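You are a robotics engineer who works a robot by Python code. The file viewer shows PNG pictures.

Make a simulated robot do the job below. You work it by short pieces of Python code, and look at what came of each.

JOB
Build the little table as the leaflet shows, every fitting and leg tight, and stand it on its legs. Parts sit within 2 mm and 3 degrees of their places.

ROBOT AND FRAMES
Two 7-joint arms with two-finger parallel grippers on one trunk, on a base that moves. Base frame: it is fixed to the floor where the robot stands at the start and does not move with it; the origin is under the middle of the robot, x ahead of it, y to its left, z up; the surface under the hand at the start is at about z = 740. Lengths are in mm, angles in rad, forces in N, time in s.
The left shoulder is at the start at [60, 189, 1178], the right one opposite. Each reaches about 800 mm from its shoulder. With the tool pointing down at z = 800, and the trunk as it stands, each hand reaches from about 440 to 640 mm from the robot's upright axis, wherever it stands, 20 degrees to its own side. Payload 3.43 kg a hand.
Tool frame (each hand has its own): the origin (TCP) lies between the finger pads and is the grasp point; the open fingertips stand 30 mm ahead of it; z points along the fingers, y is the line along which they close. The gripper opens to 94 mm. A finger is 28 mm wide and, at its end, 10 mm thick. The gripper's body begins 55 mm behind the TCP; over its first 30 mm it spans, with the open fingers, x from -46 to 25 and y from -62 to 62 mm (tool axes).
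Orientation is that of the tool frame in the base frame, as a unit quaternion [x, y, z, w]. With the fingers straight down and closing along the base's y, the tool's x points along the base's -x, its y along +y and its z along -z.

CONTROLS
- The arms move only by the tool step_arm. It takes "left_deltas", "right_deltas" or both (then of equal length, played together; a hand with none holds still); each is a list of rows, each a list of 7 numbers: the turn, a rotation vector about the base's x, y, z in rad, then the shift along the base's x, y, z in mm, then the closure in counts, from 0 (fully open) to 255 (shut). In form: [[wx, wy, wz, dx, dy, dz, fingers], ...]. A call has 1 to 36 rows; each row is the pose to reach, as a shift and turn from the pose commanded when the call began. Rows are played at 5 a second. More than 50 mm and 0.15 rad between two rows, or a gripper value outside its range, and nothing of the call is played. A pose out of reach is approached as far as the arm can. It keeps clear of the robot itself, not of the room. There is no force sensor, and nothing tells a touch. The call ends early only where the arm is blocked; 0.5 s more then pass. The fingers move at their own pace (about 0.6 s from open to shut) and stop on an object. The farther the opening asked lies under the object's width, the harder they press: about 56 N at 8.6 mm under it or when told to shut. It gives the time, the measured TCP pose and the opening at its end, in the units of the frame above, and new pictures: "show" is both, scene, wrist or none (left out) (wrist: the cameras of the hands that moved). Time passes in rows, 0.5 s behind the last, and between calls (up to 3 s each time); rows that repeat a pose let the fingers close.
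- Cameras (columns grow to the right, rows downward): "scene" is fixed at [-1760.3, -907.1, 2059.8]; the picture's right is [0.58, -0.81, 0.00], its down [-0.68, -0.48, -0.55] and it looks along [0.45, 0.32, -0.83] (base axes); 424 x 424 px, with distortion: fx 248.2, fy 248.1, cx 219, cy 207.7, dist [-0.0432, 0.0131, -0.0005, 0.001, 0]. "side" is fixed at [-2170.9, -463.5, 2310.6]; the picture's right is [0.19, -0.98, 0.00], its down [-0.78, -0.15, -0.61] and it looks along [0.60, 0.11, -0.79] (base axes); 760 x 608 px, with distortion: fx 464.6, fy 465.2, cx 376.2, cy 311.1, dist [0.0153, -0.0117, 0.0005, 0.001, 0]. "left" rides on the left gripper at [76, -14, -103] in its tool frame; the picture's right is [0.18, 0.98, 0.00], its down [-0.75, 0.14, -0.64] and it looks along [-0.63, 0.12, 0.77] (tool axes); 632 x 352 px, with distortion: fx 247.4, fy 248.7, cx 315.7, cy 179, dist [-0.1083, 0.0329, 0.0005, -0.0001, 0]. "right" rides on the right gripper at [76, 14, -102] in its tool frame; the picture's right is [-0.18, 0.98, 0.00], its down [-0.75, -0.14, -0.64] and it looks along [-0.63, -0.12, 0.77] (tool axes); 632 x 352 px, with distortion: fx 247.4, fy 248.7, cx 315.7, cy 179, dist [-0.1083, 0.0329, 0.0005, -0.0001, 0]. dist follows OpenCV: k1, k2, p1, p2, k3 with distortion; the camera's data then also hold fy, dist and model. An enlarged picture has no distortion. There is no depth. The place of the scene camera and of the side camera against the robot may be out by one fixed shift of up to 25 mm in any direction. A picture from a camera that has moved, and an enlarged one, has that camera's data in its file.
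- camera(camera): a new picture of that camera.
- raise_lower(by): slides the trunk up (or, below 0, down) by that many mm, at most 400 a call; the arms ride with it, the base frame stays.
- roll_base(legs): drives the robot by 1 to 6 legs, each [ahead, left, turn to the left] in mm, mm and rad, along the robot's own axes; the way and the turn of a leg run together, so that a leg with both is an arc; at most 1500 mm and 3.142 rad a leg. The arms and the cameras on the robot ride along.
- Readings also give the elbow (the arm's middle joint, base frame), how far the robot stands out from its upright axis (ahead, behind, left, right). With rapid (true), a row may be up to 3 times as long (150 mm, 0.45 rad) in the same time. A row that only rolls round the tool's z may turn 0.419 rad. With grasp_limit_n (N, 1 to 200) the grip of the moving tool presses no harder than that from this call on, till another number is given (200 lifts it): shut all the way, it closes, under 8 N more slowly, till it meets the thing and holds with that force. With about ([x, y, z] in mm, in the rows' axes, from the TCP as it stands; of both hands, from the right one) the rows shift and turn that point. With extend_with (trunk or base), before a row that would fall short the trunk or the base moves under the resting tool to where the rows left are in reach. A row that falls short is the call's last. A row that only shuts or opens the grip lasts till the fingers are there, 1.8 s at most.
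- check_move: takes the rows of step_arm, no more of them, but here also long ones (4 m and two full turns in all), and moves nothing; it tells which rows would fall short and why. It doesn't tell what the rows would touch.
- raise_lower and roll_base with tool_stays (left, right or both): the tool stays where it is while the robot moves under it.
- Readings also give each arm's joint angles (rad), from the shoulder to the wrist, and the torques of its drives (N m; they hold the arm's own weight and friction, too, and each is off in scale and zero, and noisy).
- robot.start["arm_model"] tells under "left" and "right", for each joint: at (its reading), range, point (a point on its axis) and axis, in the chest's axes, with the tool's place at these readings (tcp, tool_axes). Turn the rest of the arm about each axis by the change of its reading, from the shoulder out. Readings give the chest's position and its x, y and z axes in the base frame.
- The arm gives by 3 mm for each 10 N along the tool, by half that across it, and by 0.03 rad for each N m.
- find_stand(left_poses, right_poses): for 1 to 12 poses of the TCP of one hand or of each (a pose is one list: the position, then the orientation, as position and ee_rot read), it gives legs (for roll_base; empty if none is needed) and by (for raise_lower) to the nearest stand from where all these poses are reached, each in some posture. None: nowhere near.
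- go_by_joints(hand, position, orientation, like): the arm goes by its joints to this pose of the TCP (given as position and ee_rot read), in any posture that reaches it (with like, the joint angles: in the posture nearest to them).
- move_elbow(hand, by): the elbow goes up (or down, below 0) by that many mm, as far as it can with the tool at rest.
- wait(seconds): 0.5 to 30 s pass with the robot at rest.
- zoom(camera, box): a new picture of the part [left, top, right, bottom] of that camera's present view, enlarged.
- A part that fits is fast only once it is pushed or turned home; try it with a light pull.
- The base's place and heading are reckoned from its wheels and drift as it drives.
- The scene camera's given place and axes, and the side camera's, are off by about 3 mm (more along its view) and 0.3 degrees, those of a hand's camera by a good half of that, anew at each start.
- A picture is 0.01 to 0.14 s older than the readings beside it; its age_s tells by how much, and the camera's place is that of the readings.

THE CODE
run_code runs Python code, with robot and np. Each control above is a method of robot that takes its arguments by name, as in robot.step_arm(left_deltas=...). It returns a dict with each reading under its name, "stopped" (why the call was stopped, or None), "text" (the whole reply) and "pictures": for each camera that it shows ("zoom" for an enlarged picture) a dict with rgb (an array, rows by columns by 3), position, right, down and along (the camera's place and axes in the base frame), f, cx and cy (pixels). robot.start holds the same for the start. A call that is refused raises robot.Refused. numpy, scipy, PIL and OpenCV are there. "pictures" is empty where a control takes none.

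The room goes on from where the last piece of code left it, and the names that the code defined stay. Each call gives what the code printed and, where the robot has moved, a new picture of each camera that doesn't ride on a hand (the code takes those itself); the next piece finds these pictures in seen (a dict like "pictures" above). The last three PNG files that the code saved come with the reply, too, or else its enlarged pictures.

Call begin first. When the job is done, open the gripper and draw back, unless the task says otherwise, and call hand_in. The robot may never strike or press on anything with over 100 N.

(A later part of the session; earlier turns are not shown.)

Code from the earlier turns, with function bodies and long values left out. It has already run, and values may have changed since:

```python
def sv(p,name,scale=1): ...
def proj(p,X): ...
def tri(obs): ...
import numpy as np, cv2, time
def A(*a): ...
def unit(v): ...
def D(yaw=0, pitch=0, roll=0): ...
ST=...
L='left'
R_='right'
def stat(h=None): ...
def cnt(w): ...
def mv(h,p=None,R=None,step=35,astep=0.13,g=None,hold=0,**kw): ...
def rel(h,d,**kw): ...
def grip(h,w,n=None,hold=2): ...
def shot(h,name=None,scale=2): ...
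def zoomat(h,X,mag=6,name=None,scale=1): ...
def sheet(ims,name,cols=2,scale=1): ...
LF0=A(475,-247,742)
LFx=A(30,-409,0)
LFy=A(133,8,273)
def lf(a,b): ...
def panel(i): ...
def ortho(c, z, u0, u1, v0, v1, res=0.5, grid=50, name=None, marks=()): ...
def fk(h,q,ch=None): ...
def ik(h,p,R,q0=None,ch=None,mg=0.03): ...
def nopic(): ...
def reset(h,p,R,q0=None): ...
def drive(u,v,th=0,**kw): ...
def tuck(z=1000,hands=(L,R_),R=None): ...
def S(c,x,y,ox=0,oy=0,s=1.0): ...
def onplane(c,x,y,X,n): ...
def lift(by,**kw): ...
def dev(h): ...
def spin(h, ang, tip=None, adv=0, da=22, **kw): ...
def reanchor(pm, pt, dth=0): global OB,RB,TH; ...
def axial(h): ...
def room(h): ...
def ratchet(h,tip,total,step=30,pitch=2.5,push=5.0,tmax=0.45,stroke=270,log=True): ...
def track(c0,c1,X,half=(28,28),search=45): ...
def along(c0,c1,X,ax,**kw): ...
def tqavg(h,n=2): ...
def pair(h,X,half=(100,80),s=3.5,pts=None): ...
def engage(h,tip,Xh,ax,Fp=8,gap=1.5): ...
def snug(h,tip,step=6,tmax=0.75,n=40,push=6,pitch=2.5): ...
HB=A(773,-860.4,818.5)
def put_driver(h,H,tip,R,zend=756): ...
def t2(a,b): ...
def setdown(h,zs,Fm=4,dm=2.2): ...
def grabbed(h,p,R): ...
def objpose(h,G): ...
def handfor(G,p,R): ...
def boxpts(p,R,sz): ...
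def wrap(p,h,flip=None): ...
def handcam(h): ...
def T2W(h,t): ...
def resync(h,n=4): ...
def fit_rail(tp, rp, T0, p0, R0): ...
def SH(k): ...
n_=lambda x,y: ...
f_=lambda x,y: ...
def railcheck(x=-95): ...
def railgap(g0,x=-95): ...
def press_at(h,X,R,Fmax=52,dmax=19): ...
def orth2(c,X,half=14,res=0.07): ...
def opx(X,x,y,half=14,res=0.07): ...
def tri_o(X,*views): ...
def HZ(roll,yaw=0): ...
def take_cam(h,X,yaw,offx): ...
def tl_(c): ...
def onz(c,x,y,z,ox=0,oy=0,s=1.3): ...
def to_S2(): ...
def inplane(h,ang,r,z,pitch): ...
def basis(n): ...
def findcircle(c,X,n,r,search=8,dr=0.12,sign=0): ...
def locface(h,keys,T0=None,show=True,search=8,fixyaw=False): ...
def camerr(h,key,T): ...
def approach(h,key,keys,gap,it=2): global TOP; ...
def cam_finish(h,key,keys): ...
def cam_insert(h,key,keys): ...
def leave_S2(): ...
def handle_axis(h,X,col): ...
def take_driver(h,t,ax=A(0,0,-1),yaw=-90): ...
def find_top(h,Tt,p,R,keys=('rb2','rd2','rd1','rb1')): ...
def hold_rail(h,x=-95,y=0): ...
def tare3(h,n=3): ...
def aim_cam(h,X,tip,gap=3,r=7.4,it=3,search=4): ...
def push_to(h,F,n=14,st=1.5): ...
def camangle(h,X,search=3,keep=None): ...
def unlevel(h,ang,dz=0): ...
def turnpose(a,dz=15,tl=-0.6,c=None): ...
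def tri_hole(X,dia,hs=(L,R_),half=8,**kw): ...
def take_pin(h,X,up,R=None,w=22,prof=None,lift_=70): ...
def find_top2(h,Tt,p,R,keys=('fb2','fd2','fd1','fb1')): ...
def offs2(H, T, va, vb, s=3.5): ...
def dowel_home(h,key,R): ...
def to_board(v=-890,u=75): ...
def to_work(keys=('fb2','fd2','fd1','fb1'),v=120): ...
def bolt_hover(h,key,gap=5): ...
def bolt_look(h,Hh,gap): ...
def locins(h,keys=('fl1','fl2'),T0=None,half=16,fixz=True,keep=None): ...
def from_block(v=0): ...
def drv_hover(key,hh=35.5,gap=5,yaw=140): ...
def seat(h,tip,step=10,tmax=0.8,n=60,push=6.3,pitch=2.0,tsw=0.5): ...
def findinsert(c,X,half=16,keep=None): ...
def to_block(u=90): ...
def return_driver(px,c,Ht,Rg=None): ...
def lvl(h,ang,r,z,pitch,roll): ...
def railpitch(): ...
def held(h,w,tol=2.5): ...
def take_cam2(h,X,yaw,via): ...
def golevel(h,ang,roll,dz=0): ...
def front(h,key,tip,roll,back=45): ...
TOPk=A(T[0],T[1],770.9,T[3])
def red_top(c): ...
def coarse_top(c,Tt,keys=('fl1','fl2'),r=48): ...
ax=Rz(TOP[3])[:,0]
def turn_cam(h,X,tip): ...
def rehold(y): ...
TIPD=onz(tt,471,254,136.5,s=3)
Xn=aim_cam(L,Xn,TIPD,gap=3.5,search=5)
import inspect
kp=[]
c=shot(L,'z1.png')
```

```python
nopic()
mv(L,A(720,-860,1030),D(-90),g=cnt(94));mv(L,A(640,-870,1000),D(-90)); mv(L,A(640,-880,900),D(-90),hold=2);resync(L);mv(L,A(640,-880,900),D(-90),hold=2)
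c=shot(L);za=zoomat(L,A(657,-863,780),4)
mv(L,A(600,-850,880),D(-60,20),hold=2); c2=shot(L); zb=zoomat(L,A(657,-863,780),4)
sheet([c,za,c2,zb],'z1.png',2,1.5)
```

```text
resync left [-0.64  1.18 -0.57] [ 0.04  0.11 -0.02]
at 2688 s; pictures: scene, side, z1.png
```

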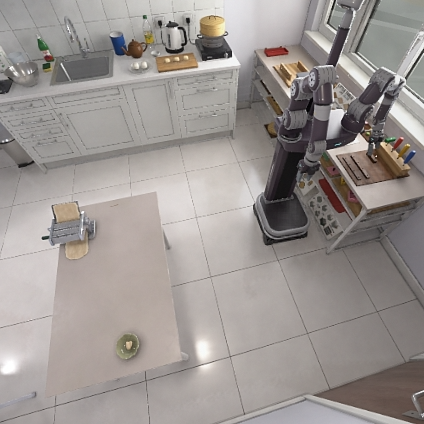

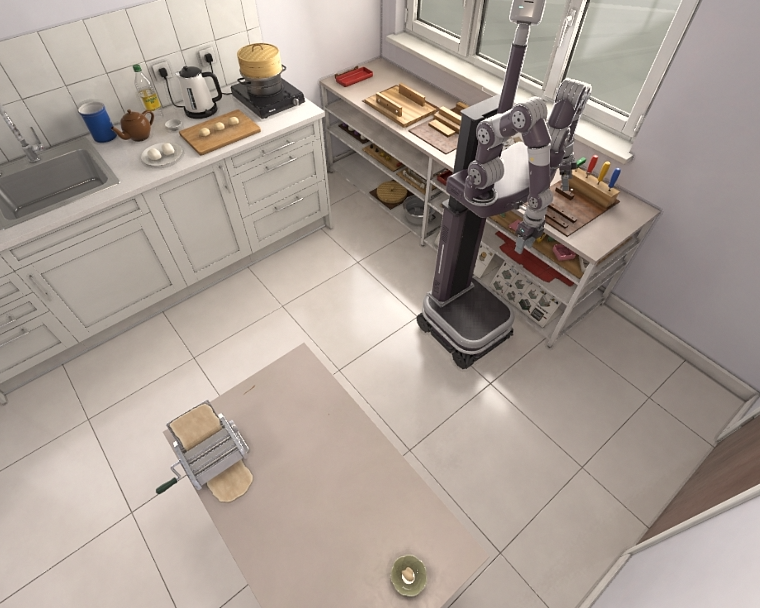

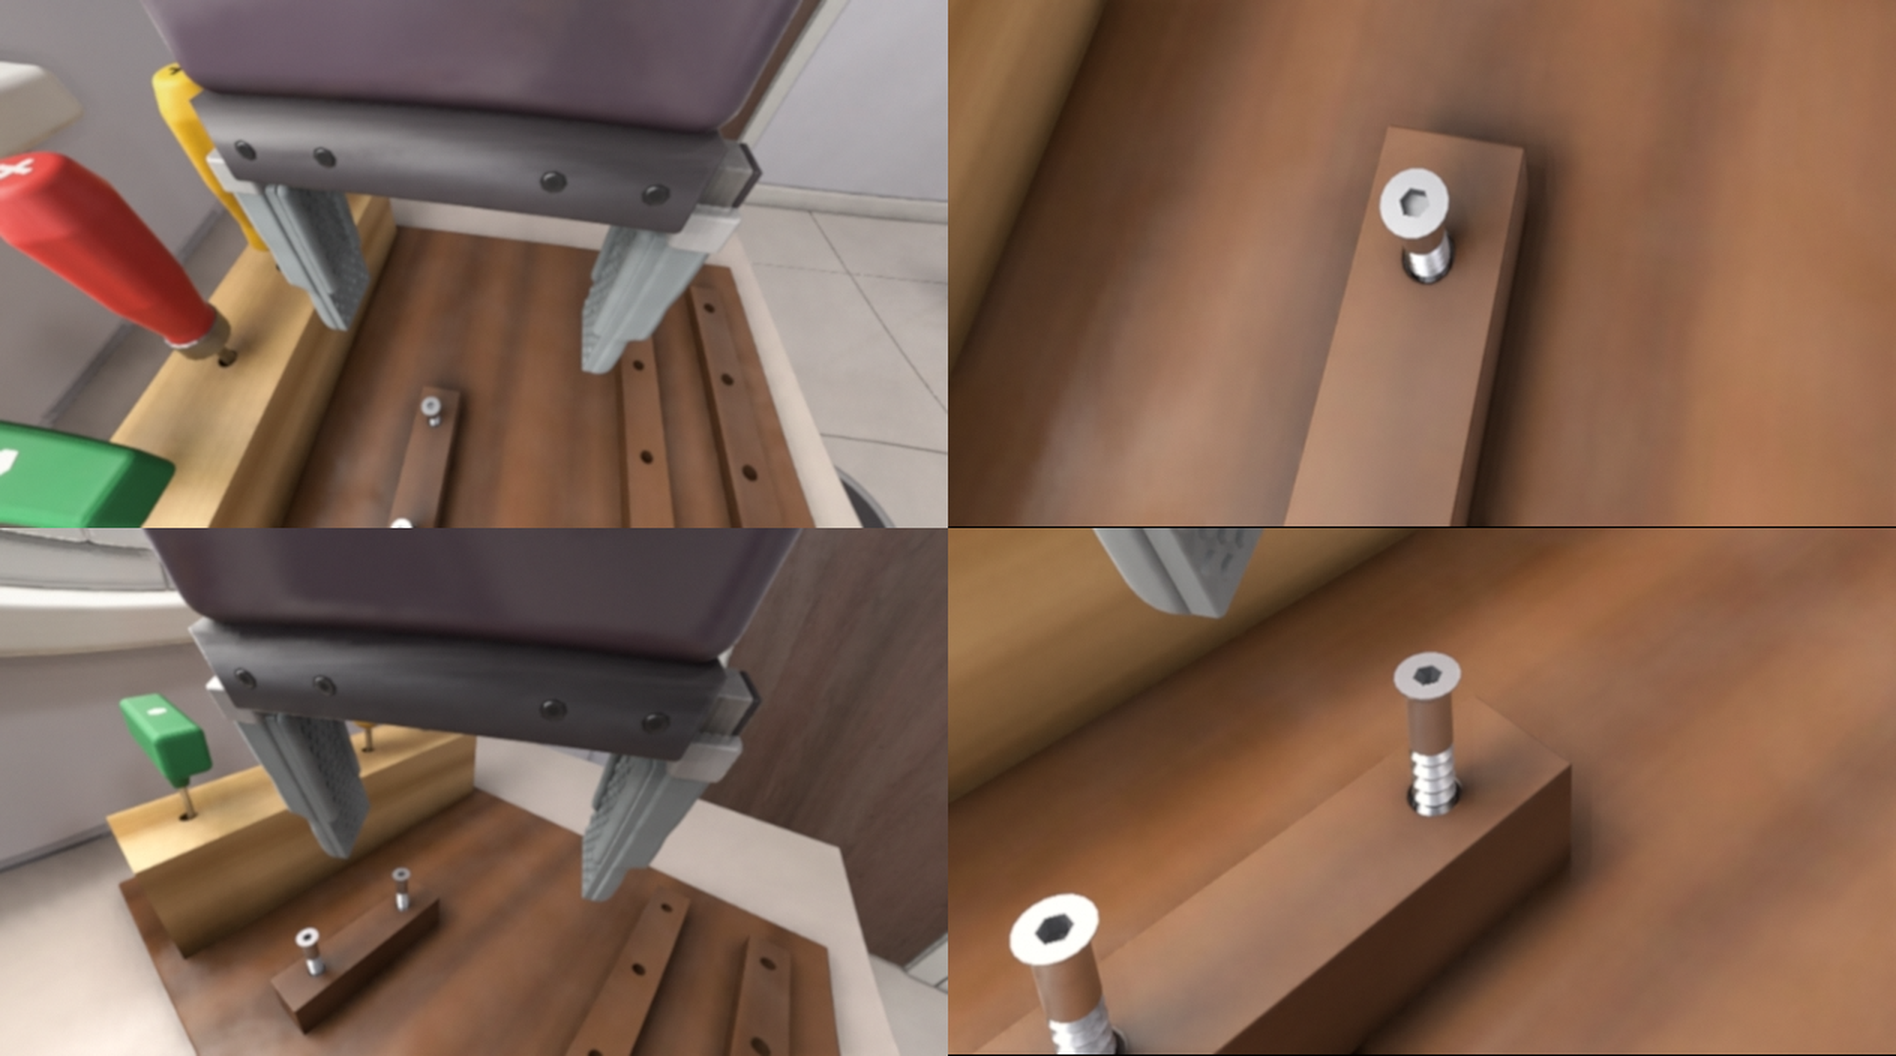

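```python
nopic()
Hd,res=tri([S(za,1414,203,948,0,1.5),S(zb,1427,675,948,528,1.5)]);print(Hd,res)
Hb,res=tri([S(za,1427,258,948,0,1.5),S(zb,1434,796,948,528,1.5)]);print(Hb,res)
print(findcircle(za,Hd,(0,0,1),5,3,dr=0.15),findcircle(zb,Hd,(0,0,1),5,3,dr=0.15))
n=zb['along'].copy();n[2]=0
for px in [(1410,725),(1452,725),(1430,752),(1434,812)]:
    print(onplane(zb,*S(zb,*px,948,528,1.5)[1:],Hd,unit(n)))
print(tri([S(c,402,526,0,0,1.5),S(c2,307,937,0,528,1.5)]))
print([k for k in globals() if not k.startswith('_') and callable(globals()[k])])
```

```text
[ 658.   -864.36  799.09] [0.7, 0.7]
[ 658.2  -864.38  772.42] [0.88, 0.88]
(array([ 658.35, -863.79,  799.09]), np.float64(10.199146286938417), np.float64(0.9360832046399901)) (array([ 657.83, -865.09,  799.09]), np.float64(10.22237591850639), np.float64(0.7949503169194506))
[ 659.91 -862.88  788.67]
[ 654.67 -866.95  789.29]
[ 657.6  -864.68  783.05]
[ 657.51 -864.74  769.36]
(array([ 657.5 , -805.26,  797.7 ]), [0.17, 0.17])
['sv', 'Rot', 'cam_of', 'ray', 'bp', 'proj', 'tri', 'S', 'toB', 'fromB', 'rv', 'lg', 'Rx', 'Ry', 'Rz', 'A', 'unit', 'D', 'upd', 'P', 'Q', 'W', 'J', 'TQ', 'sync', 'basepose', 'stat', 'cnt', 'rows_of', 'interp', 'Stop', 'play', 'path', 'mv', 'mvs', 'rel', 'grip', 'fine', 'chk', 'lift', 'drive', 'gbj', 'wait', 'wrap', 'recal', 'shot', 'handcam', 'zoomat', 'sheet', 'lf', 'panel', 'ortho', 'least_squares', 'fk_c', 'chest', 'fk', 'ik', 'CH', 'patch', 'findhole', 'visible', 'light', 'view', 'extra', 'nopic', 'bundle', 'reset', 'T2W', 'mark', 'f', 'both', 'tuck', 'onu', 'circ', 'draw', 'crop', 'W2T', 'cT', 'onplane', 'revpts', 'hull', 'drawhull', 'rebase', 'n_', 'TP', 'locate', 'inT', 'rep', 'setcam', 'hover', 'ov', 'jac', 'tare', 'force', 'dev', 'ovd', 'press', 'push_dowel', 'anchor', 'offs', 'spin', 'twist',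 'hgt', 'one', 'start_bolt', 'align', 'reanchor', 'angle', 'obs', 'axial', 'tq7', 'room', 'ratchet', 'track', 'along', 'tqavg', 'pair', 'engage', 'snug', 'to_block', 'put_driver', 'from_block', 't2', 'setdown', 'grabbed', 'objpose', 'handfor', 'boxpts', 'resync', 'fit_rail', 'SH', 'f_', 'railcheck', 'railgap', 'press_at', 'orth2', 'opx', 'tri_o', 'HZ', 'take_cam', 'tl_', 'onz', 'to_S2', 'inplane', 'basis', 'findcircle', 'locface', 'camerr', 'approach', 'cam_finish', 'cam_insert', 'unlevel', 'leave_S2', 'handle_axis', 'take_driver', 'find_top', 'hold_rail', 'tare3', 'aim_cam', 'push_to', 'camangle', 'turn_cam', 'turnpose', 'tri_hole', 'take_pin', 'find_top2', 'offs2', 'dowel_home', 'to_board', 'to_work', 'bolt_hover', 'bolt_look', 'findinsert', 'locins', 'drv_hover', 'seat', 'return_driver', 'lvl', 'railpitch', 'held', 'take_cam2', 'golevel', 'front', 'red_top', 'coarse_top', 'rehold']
at 2688 s; pictures: none, as the robot has not moved
```

```python
nopic()
import os,time
print(sorted([(f,os.path.getsize(f)//1000) for f in os.listdir('.')]));print(os.getcwd())
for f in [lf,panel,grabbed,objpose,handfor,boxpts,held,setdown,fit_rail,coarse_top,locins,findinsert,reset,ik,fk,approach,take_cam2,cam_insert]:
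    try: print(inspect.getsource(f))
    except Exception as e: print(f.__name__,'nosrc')
```

```text
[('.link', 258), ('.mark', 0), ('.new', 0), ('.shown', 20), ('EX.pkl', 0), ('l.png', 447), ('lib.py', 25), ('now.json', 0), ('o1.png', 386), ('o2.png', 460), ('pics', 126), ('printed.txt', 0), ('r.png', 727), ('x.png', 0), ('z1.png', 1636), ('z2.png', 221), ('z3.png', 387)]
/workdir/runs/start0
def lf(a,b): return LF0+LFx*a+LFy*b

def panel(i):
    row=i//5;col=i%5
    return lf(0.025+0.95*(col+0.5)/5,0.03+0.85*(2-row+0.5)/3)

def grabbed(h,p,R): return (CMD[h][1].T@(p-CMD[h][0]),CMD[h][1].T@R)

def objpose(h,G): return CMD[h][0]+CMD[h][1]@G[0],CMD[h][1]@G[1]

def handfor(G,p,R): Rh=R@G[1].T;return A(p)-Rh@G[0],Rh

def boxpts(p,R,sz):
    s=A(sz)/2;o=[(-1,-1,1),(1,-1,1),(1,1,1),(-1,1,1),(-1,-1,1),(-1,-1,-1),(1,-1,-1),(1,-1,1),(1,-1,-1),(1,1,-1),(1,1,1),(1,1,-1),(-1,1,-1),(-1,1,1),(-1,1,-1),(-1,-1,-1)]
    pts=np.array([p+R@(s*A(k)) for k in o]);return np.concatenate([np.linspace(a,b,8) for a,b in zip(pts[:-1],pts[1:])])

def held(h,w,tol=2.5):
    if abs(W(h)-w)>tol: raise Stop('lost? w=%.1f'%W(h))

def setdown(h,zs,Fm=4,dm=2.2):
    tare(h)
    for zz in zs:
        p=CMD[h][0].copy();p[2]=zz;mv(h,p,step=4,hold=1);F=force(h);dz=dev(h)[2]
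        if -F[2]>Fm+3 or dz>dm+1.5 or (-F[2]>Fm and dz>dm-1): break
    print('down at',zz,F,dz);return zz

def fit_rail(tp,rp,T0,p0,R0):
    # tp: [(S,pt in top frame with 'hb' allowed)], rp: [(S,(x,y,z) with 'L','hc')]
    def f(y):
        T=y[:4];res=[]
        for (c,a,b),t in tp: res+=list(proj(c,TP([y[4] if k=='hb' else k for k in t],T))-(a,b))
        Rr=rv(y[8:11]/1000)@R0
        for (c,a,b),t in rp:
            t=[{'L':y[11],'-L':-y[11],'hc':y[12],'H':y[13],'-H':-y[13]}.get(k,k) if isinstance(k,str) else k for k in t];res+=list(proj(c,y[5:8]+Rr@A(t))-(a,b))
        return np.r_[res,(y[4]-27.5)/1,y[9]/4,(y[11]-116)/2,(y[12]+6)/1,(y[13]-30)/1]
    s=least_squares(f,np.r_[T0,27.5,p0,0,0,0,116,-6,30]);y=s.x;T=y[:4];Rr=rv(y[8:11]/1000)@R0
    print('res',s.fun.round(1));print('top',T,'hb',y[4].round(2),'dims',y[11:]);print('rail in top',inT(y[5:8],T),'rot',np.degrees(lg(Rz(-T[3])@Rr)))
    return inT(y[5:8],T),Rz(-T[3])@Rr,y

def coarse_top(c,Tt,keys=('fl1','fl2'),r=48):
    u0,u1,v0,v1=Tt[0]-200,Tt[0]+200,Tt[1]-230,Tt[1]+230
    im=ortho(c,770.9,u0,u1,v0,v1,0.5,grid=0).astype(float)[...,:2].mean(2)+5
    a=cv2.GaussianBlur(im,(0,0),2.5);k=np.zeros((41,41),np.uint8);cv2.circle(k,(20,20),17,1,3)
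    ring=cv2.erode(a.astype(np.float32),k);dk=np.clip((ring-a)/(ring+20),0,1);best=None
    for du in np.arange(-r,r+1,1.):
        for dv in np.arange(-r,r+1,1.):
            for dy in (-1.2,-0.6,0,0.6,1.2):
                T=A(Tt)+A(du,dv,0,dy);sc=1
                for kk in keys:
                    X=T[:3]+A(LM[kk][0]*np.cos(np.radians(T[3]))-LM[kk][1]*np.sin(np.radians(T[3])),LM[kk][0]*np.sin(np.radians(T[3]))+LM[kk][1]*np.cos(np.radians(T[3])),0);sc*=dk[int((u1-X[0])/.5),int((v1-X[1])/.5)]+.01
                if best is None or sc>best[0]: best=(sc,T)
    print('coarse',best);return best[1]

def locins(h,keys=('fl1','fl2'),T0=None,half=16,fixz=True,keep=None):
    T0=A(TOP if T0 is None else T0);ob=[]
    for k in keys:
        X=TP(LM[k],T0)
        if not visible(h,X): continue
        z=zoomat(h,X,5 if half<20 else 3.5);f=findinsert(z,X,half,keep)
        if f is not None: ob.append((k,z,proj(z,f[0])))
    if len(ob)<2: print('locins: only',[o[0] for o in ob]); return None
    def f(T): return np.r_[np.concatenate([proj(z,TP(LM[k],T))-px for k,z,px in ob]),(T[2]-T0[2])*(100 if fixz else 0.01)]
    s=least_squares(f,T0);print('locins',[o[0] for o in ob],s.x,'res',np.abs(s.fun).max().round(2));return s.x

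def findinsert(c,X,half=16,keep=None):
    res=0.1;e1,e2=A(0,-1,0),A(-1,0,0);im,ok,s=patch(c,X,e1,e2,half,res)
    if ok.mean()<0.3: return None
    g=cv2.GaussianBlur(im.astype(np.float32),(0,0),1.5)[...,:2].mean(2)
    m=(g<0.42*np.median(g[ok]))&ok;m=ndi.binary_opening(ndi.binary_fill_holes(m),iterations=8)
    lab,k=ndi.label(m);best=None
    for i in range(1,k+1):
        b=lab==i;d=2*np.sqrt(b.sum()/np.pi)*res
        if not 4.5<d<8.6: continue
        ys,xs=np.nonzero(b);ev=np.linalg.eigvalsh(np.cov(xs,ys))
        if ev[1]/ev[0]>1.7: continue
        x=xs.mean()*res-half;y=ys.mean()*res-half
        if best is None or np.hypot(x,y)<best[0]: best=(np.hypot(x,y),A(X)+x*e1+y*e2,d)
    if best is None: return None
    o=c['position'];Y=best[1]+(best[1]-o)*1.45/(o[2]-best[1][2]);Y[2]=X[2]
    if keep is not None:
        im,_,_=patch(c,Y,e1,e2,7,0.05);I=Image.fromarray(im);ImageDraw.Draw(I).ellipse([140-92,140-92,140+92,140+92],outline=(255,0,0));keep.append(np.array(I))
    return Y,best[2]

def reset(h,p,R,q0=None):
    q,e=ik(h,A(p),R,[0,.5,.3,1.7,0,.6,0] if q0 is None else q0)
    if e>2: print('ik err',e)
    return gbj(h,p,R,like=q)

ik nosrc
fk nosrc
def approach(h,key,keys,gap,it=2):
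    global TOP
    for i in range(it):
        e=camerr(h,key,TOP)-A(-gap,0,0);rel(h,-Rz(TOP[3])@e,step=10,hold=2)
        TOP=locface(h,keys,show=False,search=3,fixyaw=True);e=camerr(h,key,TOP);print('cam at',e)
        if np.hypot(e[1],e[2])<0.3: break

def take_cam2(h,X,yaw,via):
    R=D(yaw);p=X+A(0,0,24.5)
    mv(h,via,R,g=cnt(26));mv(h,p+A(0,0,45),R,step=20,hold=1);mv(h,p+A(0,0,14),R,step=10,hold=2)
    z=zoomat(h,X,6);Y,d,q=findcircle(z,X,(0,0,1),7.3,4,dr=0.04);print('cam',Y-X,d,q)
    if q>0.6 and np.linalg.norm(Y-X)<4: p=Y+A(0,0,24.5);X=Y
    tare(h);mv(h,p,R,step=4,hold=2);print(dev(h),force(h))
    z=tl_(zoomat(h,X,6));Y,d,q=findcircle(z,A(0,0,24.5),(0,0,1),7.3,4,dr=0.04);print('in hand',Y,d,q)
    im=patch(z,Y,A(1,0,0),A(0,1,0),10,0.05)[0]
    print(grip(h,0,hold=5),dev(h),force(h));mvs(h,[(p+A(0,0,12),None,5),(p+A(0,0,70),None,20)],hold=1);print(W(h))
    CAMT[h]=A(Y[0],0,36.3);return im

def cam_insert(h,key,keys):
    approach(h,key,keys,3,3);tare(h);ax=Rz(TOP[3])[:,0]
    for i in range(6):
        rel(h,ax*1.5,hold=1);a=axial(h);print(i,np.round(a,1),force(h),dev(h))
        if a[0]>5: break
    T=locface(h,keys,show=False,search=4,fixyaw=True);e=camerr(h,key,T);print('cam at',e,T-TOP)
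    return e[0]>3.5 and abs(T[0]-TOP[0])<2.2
at 2688 s; pictures: none, as the robot has not moved
```

```python
nopic()
mv(L,A(590,-850,1000),D(-90)); from_block(-300)
print(LF0,LFx,LFy,[panel(i) for i in (7,8,13)])
mv(R_,A(400,-450,1040),D(0,35),g=cnt(94),hold=2)
c=shot(R_,'z1.png');stat()
```

```text
[ 475. -247.  742.] [  30. -409.    0.] [133.   8. 273.] [array([ 550.51, -447.86,  866.22]), array([ 556.22, -525.57,  866.22]), array([ 518.53, -527.84,  788.87])]
Traceback (most recent call last):
  File "code237", line 4, in <module>
    mv(R_,A(400,-450,1040),D(0,35),g=cnt(94),hold=2)
    ~~^^^^^^^^^^^^^^^^^^^^^^^^^^^^^^^^^^^^^^^^^^^^^^
Stop: CHECK: right hand would fall short: row 5, 6, 7 (row 5: the arm would meet the robot's body; short by 11.0 mm and 0.105 rad; no clear posture reaches the last pose from here; it does with the base -71.0 mm ahead and 71.0 to the left; it does with the tool turned by [-0.157, 0.157, -0.157] rad about the base axes; with extend_with the robot looks for a place from which the rows are in reach)
at 2706 s; pictures: scene, side
```

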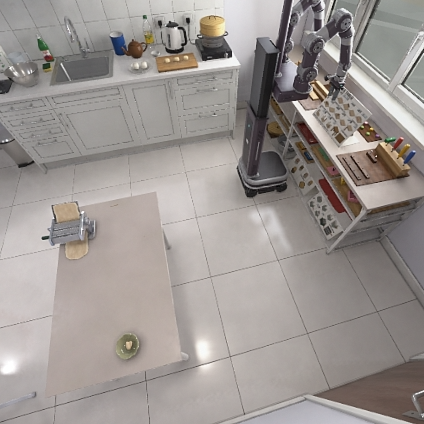

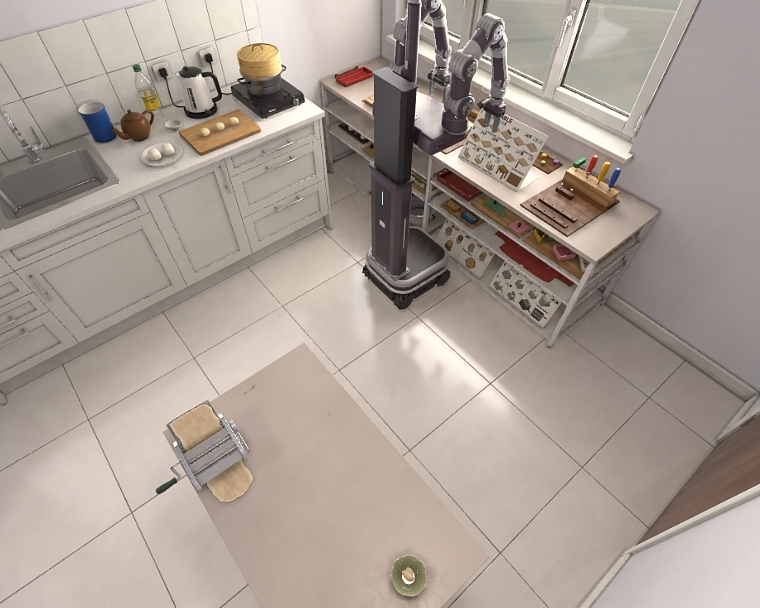

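```python
nopic()
mv(R_,A(455,-470,990),D(0,22),g=cnt(94),hold=2)
c=shot(R_)
ims=[zoomat(R_,panel(i),6) for i in (7,8,9,10,11,12,13)]
sheet([c]+ims,'z1.png',2,1.4)
```

```text
at 2708 s; pictures: scene, side, z1.png
```

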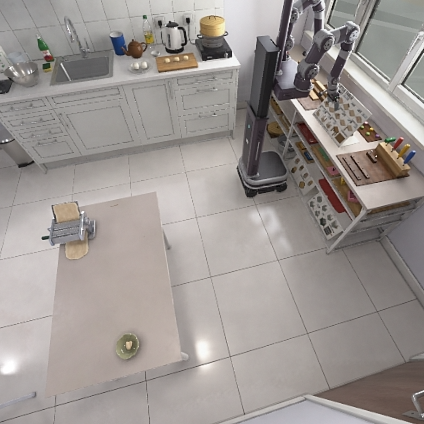

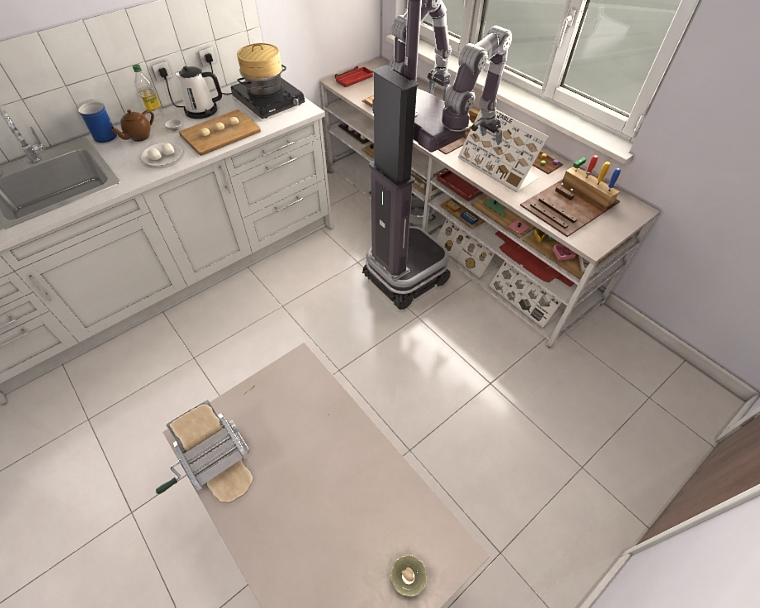

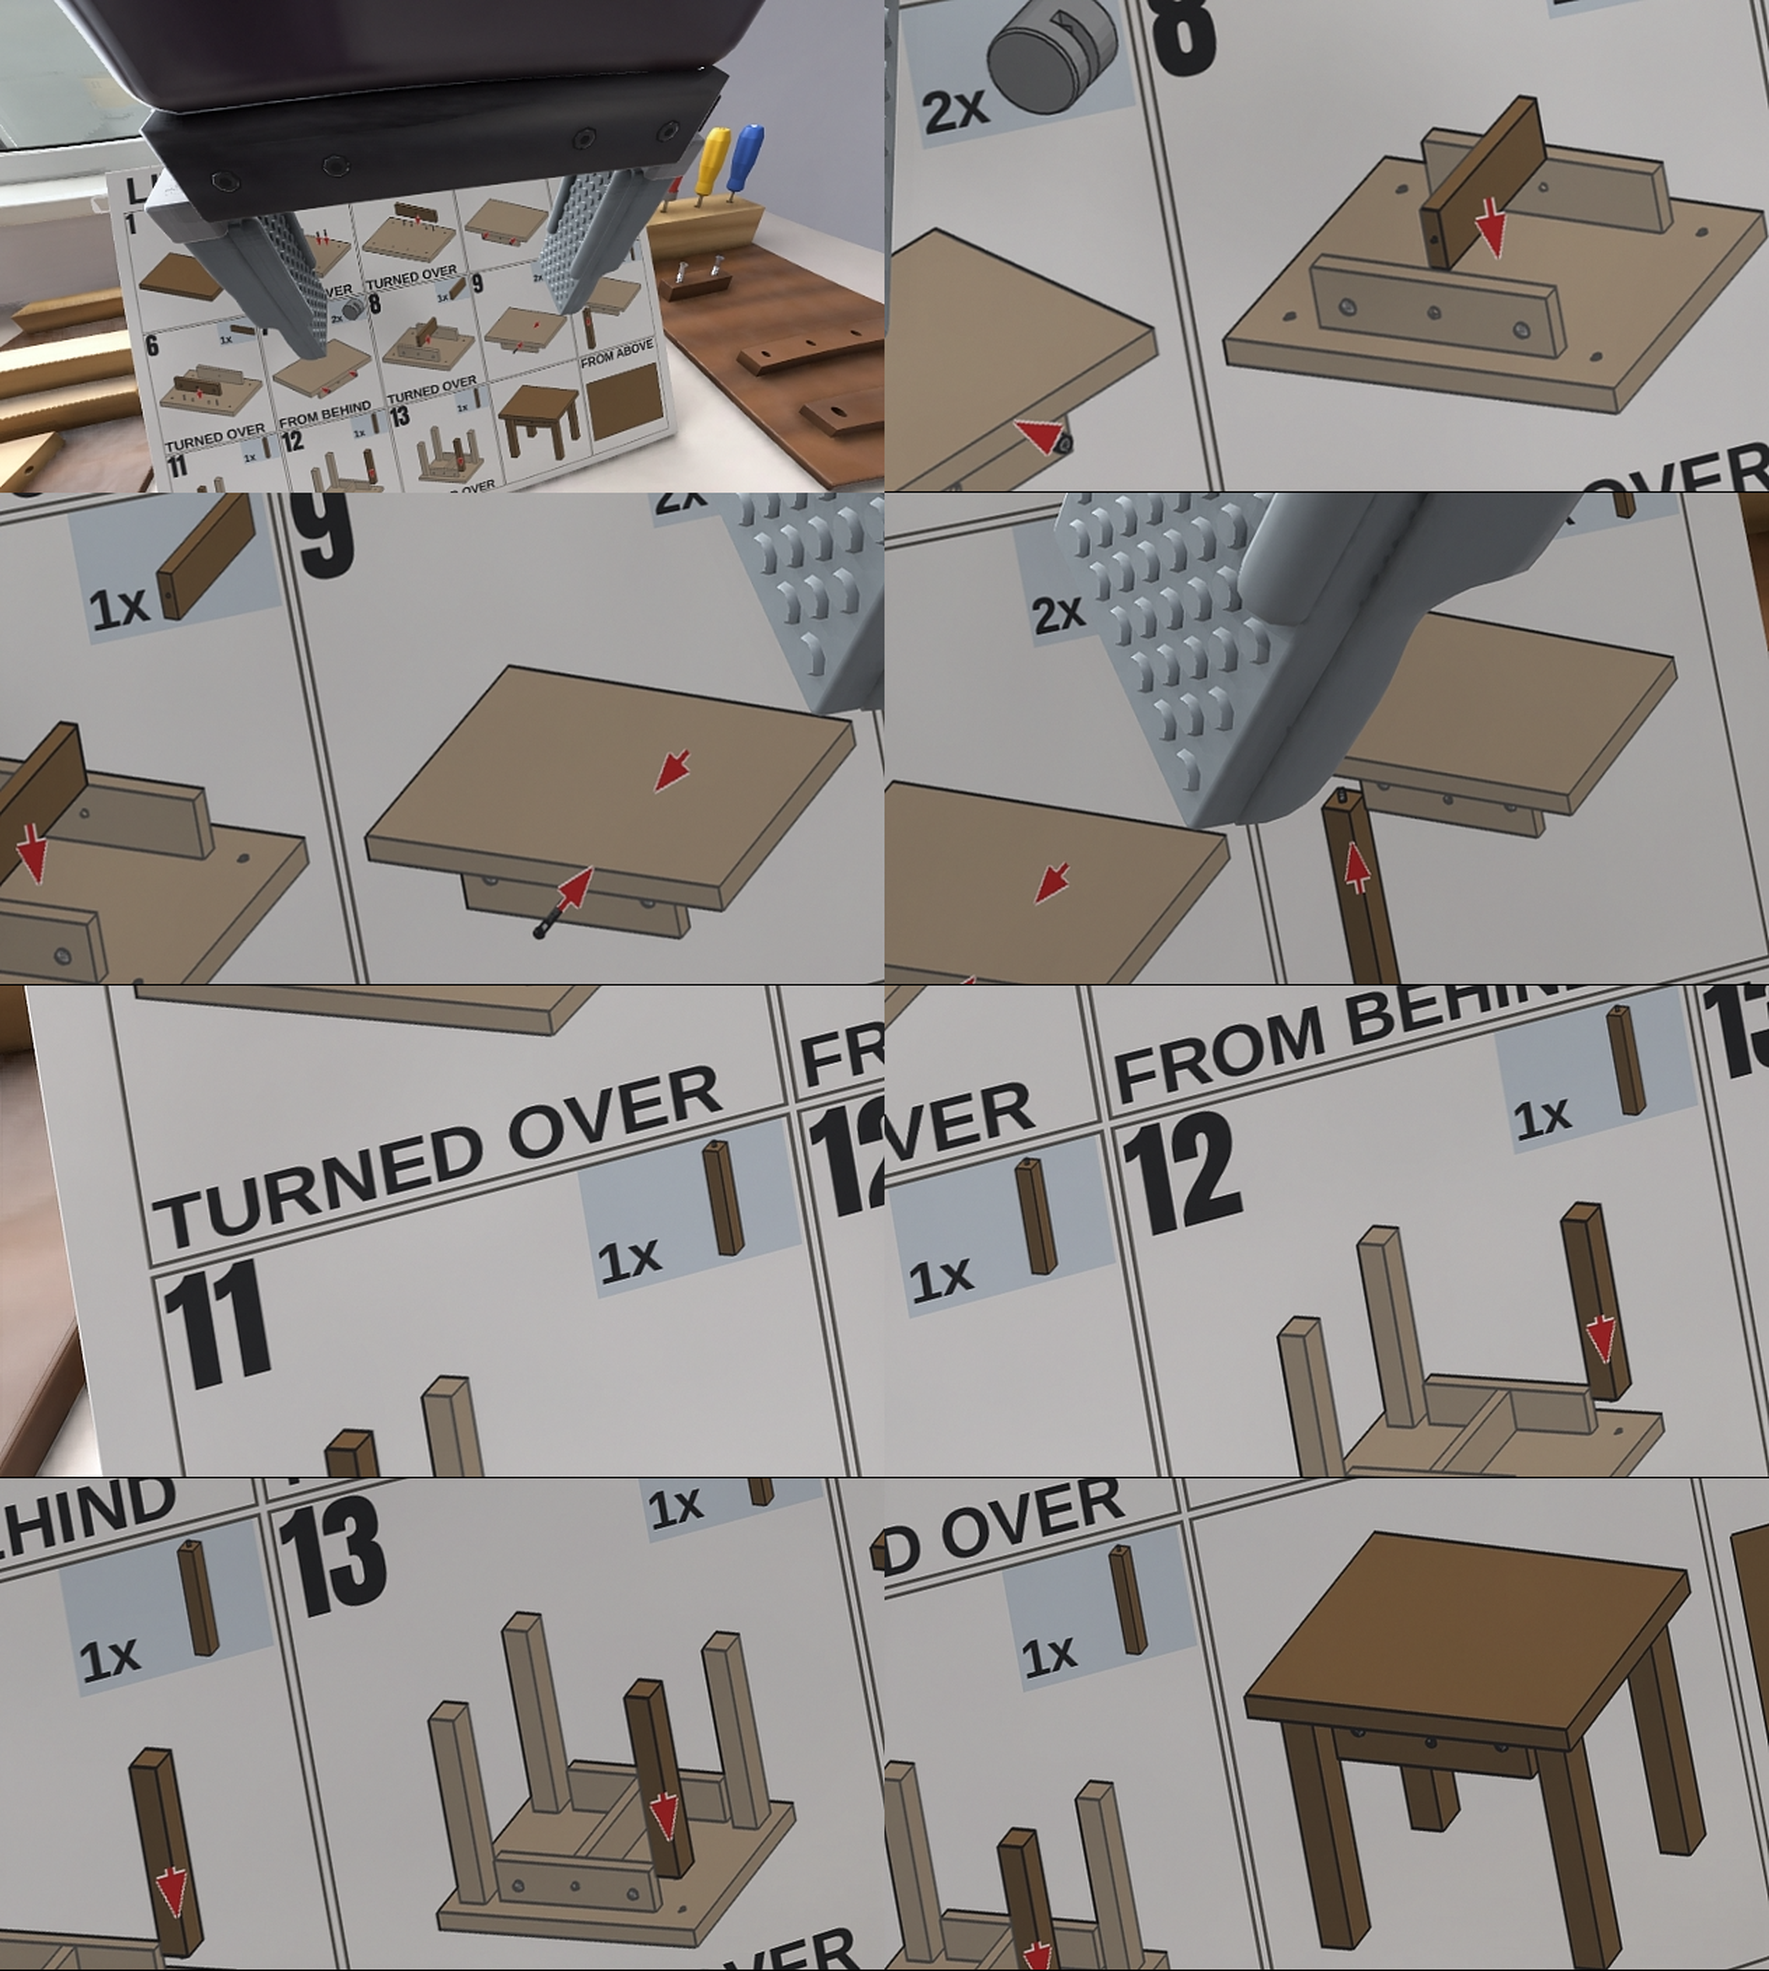

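```python
nopic()
mv(R_,A(400,-490,1080),D(0)); drive(60,60,0); drive(80,100,0)
lift(1130-ST['chest position'][2]); tuck(980)
TOP=A(TOPk).copy()
mv(L,A(480,363,960),D(0),g=cnt(94),hold=2); c=shot(L)
T=coarse_top(c,TOPk); T=locins(L,('fl1','fl2'),T,half=12)
mv(R_,A(540,0,930),D(0),g=cnt(94),hold=2); c2=shot(R_)
sheet([c,c2],'z1.png',2,1.5);stat()
```

```text
coarse (np.float64(0.24342257325528652), array([548.42, 335.89, 770.9 ,   1.06]))
locins ['fl1', 'fl2'] [548.84 336.62 770.9    1.25] res 0.38
left p [479.81 364.87 960.1 ] err [-0.19  1.87  0.1 ] rerr [-0.09  0.21  0.14] w 94.0 q [ 0.22  0.22  0.56  1.78  0.01  0.57 -0.22]
right p [536.87   1.67 931.3 ] err [-3.13  1.67  1.3 ] rerr [-0.26  0.02  0.03] w 94.2 q [-0.23  0.57  0.28  1.71 -0.01  0.58  0.23]
base [84.12 98.1   0.  ] chest z 1131.6 t 2722.6
at 2723 s; pictures: scene, side, z1.png
```

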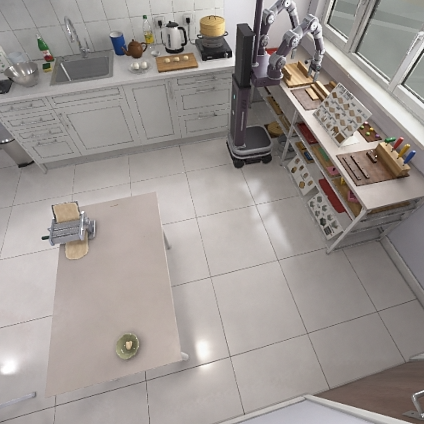

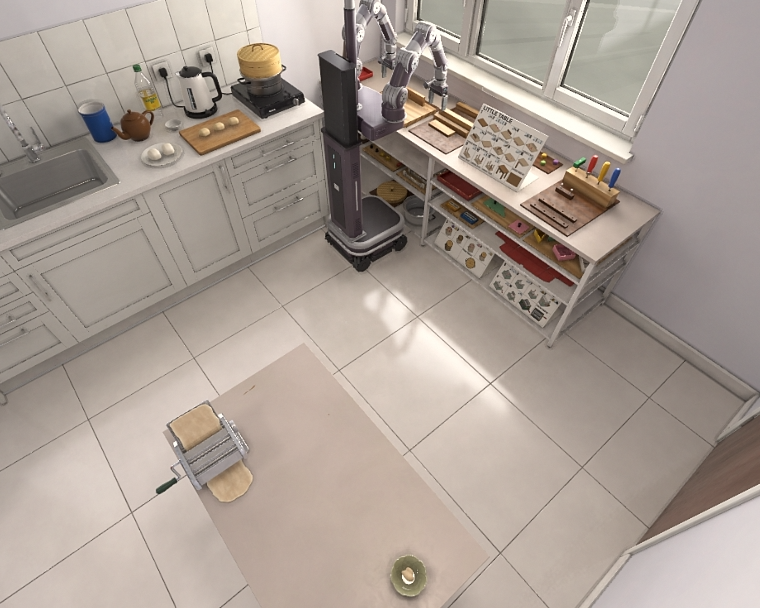

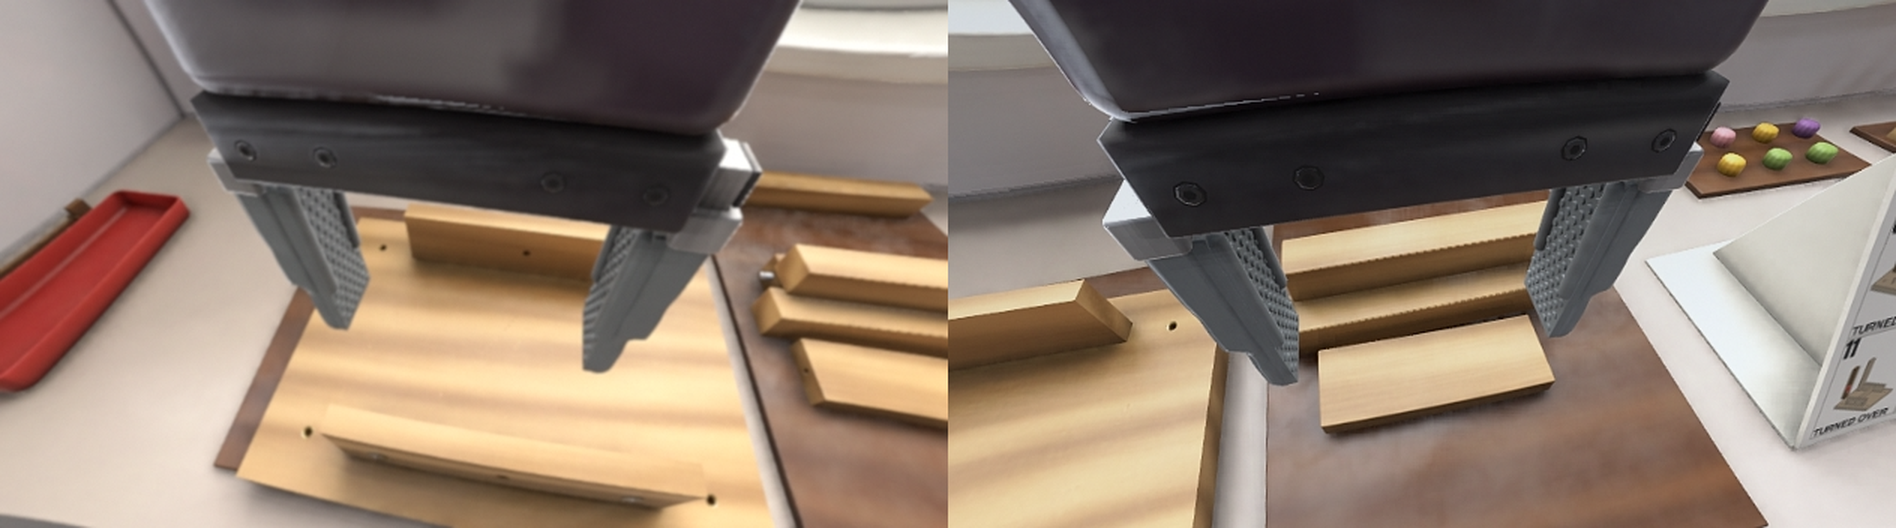

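```python
nopic()
reanchor(T,TOPk,T[3]-TOPk[3]); TOP=A(TOPk).copy()
resync(L);resync(R_)
mv(L,A(500,363,930),D(0),hold=2); TOP=locins(L,('fl1','fl2','rl1','rl2'),TOP,half=10)
mv(R_,A(600,5,930),D(0),hold=2); c2=shot(R_); za=zoomat(R_,A(580,5,768),2.2)
o=ortho(za,767.5,530,650,-110,120,0.2,grid=20)
sv(dict(rgb=o),'z1.png',1);sv(za,'z2.png',2)
```

```text
reanchor [ 3.59 26.27] 1.4 base [ 82.03 135.76  -0.02]
resync left [-0.72 -0.11 -0.87] [-0.08  0.21  0.14]
resync right [ 0.08  1.64 -0.2 ] [-0.21 -0.08  0.03]
locins: only []
at 2730 s; pictures: scene, side, z1.png, z2.png
```

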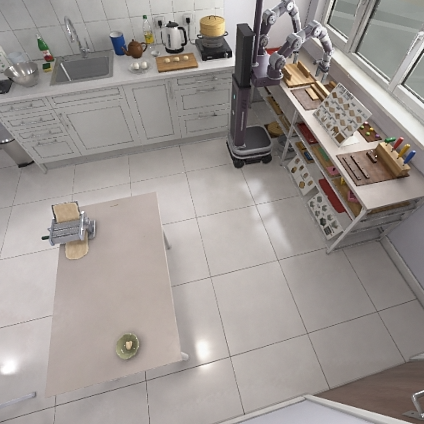

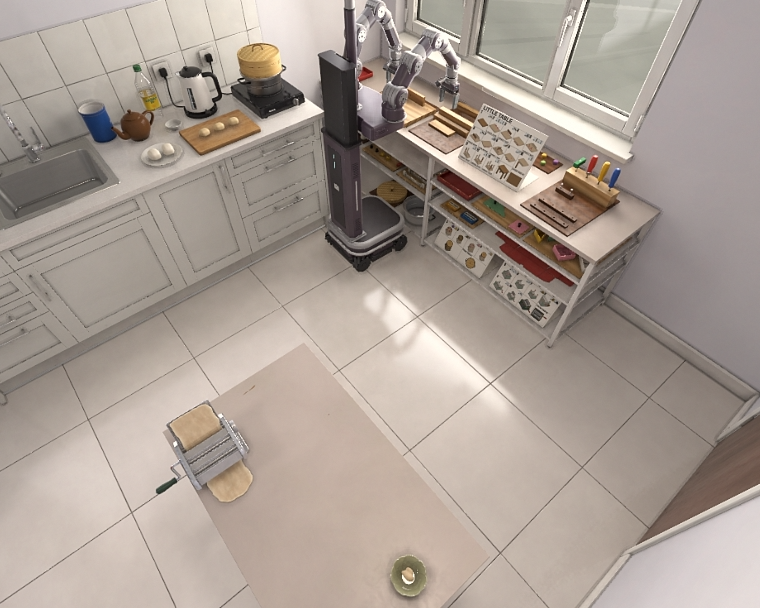

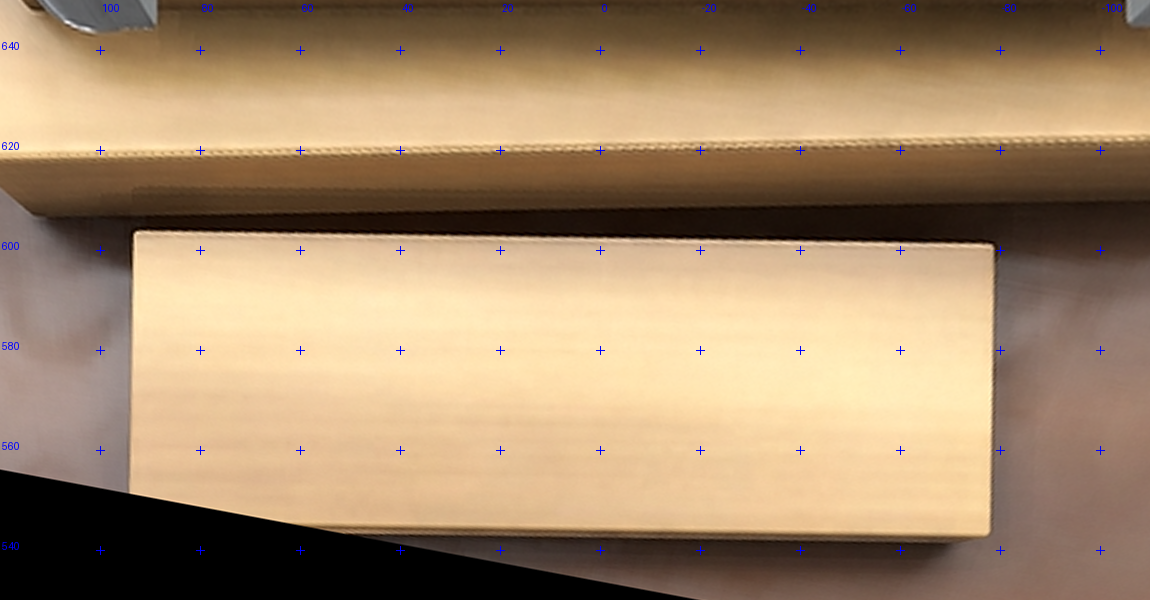

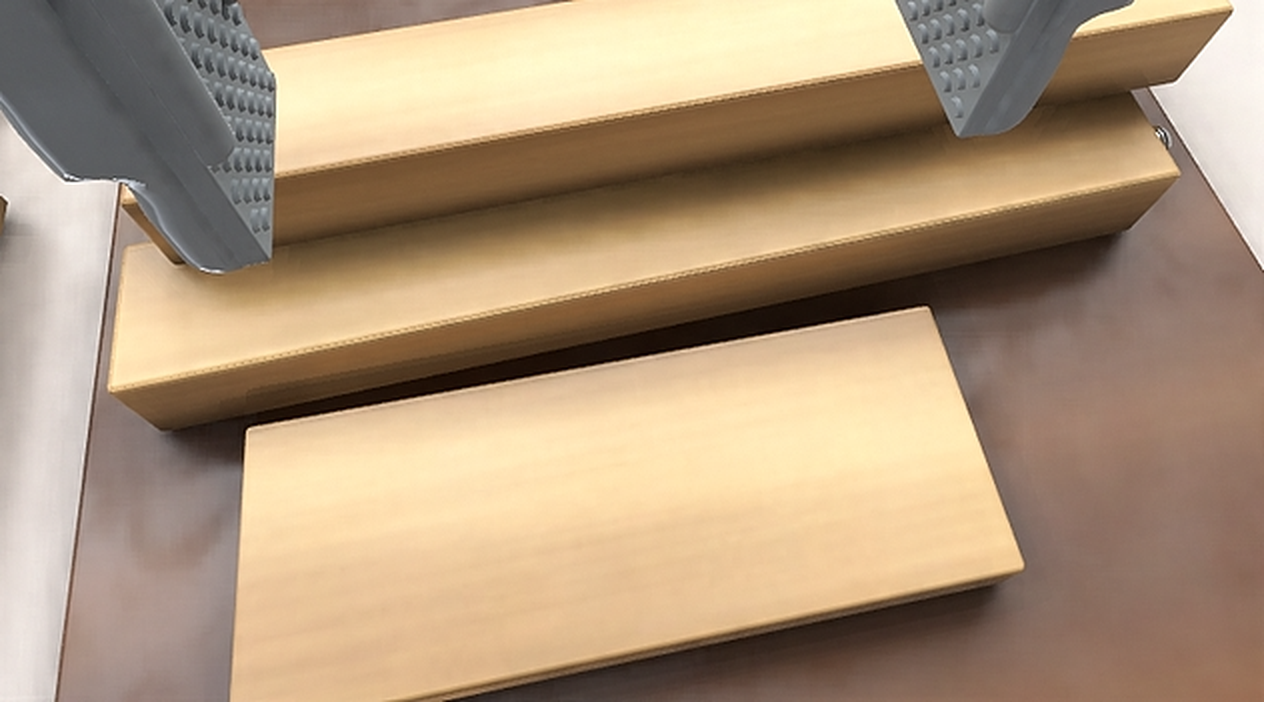

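```python
nopic()
TOP=A(TOPk).copy()
mv(R_,A(440,0,930),D(0),hold=2);c=shot(R_);o=ortho(c,740,350,520,-220,220,0.5,grid=50)
mv(R_,A(566,7.5,860),D(0),g=cnt(70),hold=1); mv(R_,A(566,7.5,806),step=15,hold=2); tare3(R_)
for zz in (802,800,798,796.5,795,793.5,792):
    mv(R_,A(566,7.5,zz),step=3,hold=1);a=axial(R_);print(zz,np.round(a,1))
    if a[0]>7 or a[1]>3.5: break
rel(R_,(-45,0,0),step=5,hold=1);print(axial(R_),dev(R_))
rel(R_,(0,0,15),step=6);mv(R_,A(560,5,930),g=cnt(94),hold=2)
za=zoomat(R_,A(535,5,768),2.0)
sheet([o,ortho(za,767.5,480,640,-110,120,0.3,grid=20)],'z1.png',1,1.3)
```

```text
802 [ 0.5 -0.4]
800 [0.1 0.5]
798 [3.4 1.3]
796.5 [6.4 2.8]
795 [12.3  4.3]
(9.289233822740233, 2.6000000000002514) [1.77 0.03 2.6 ]
at 2743 s; pictures: scene, side, z1.png
```

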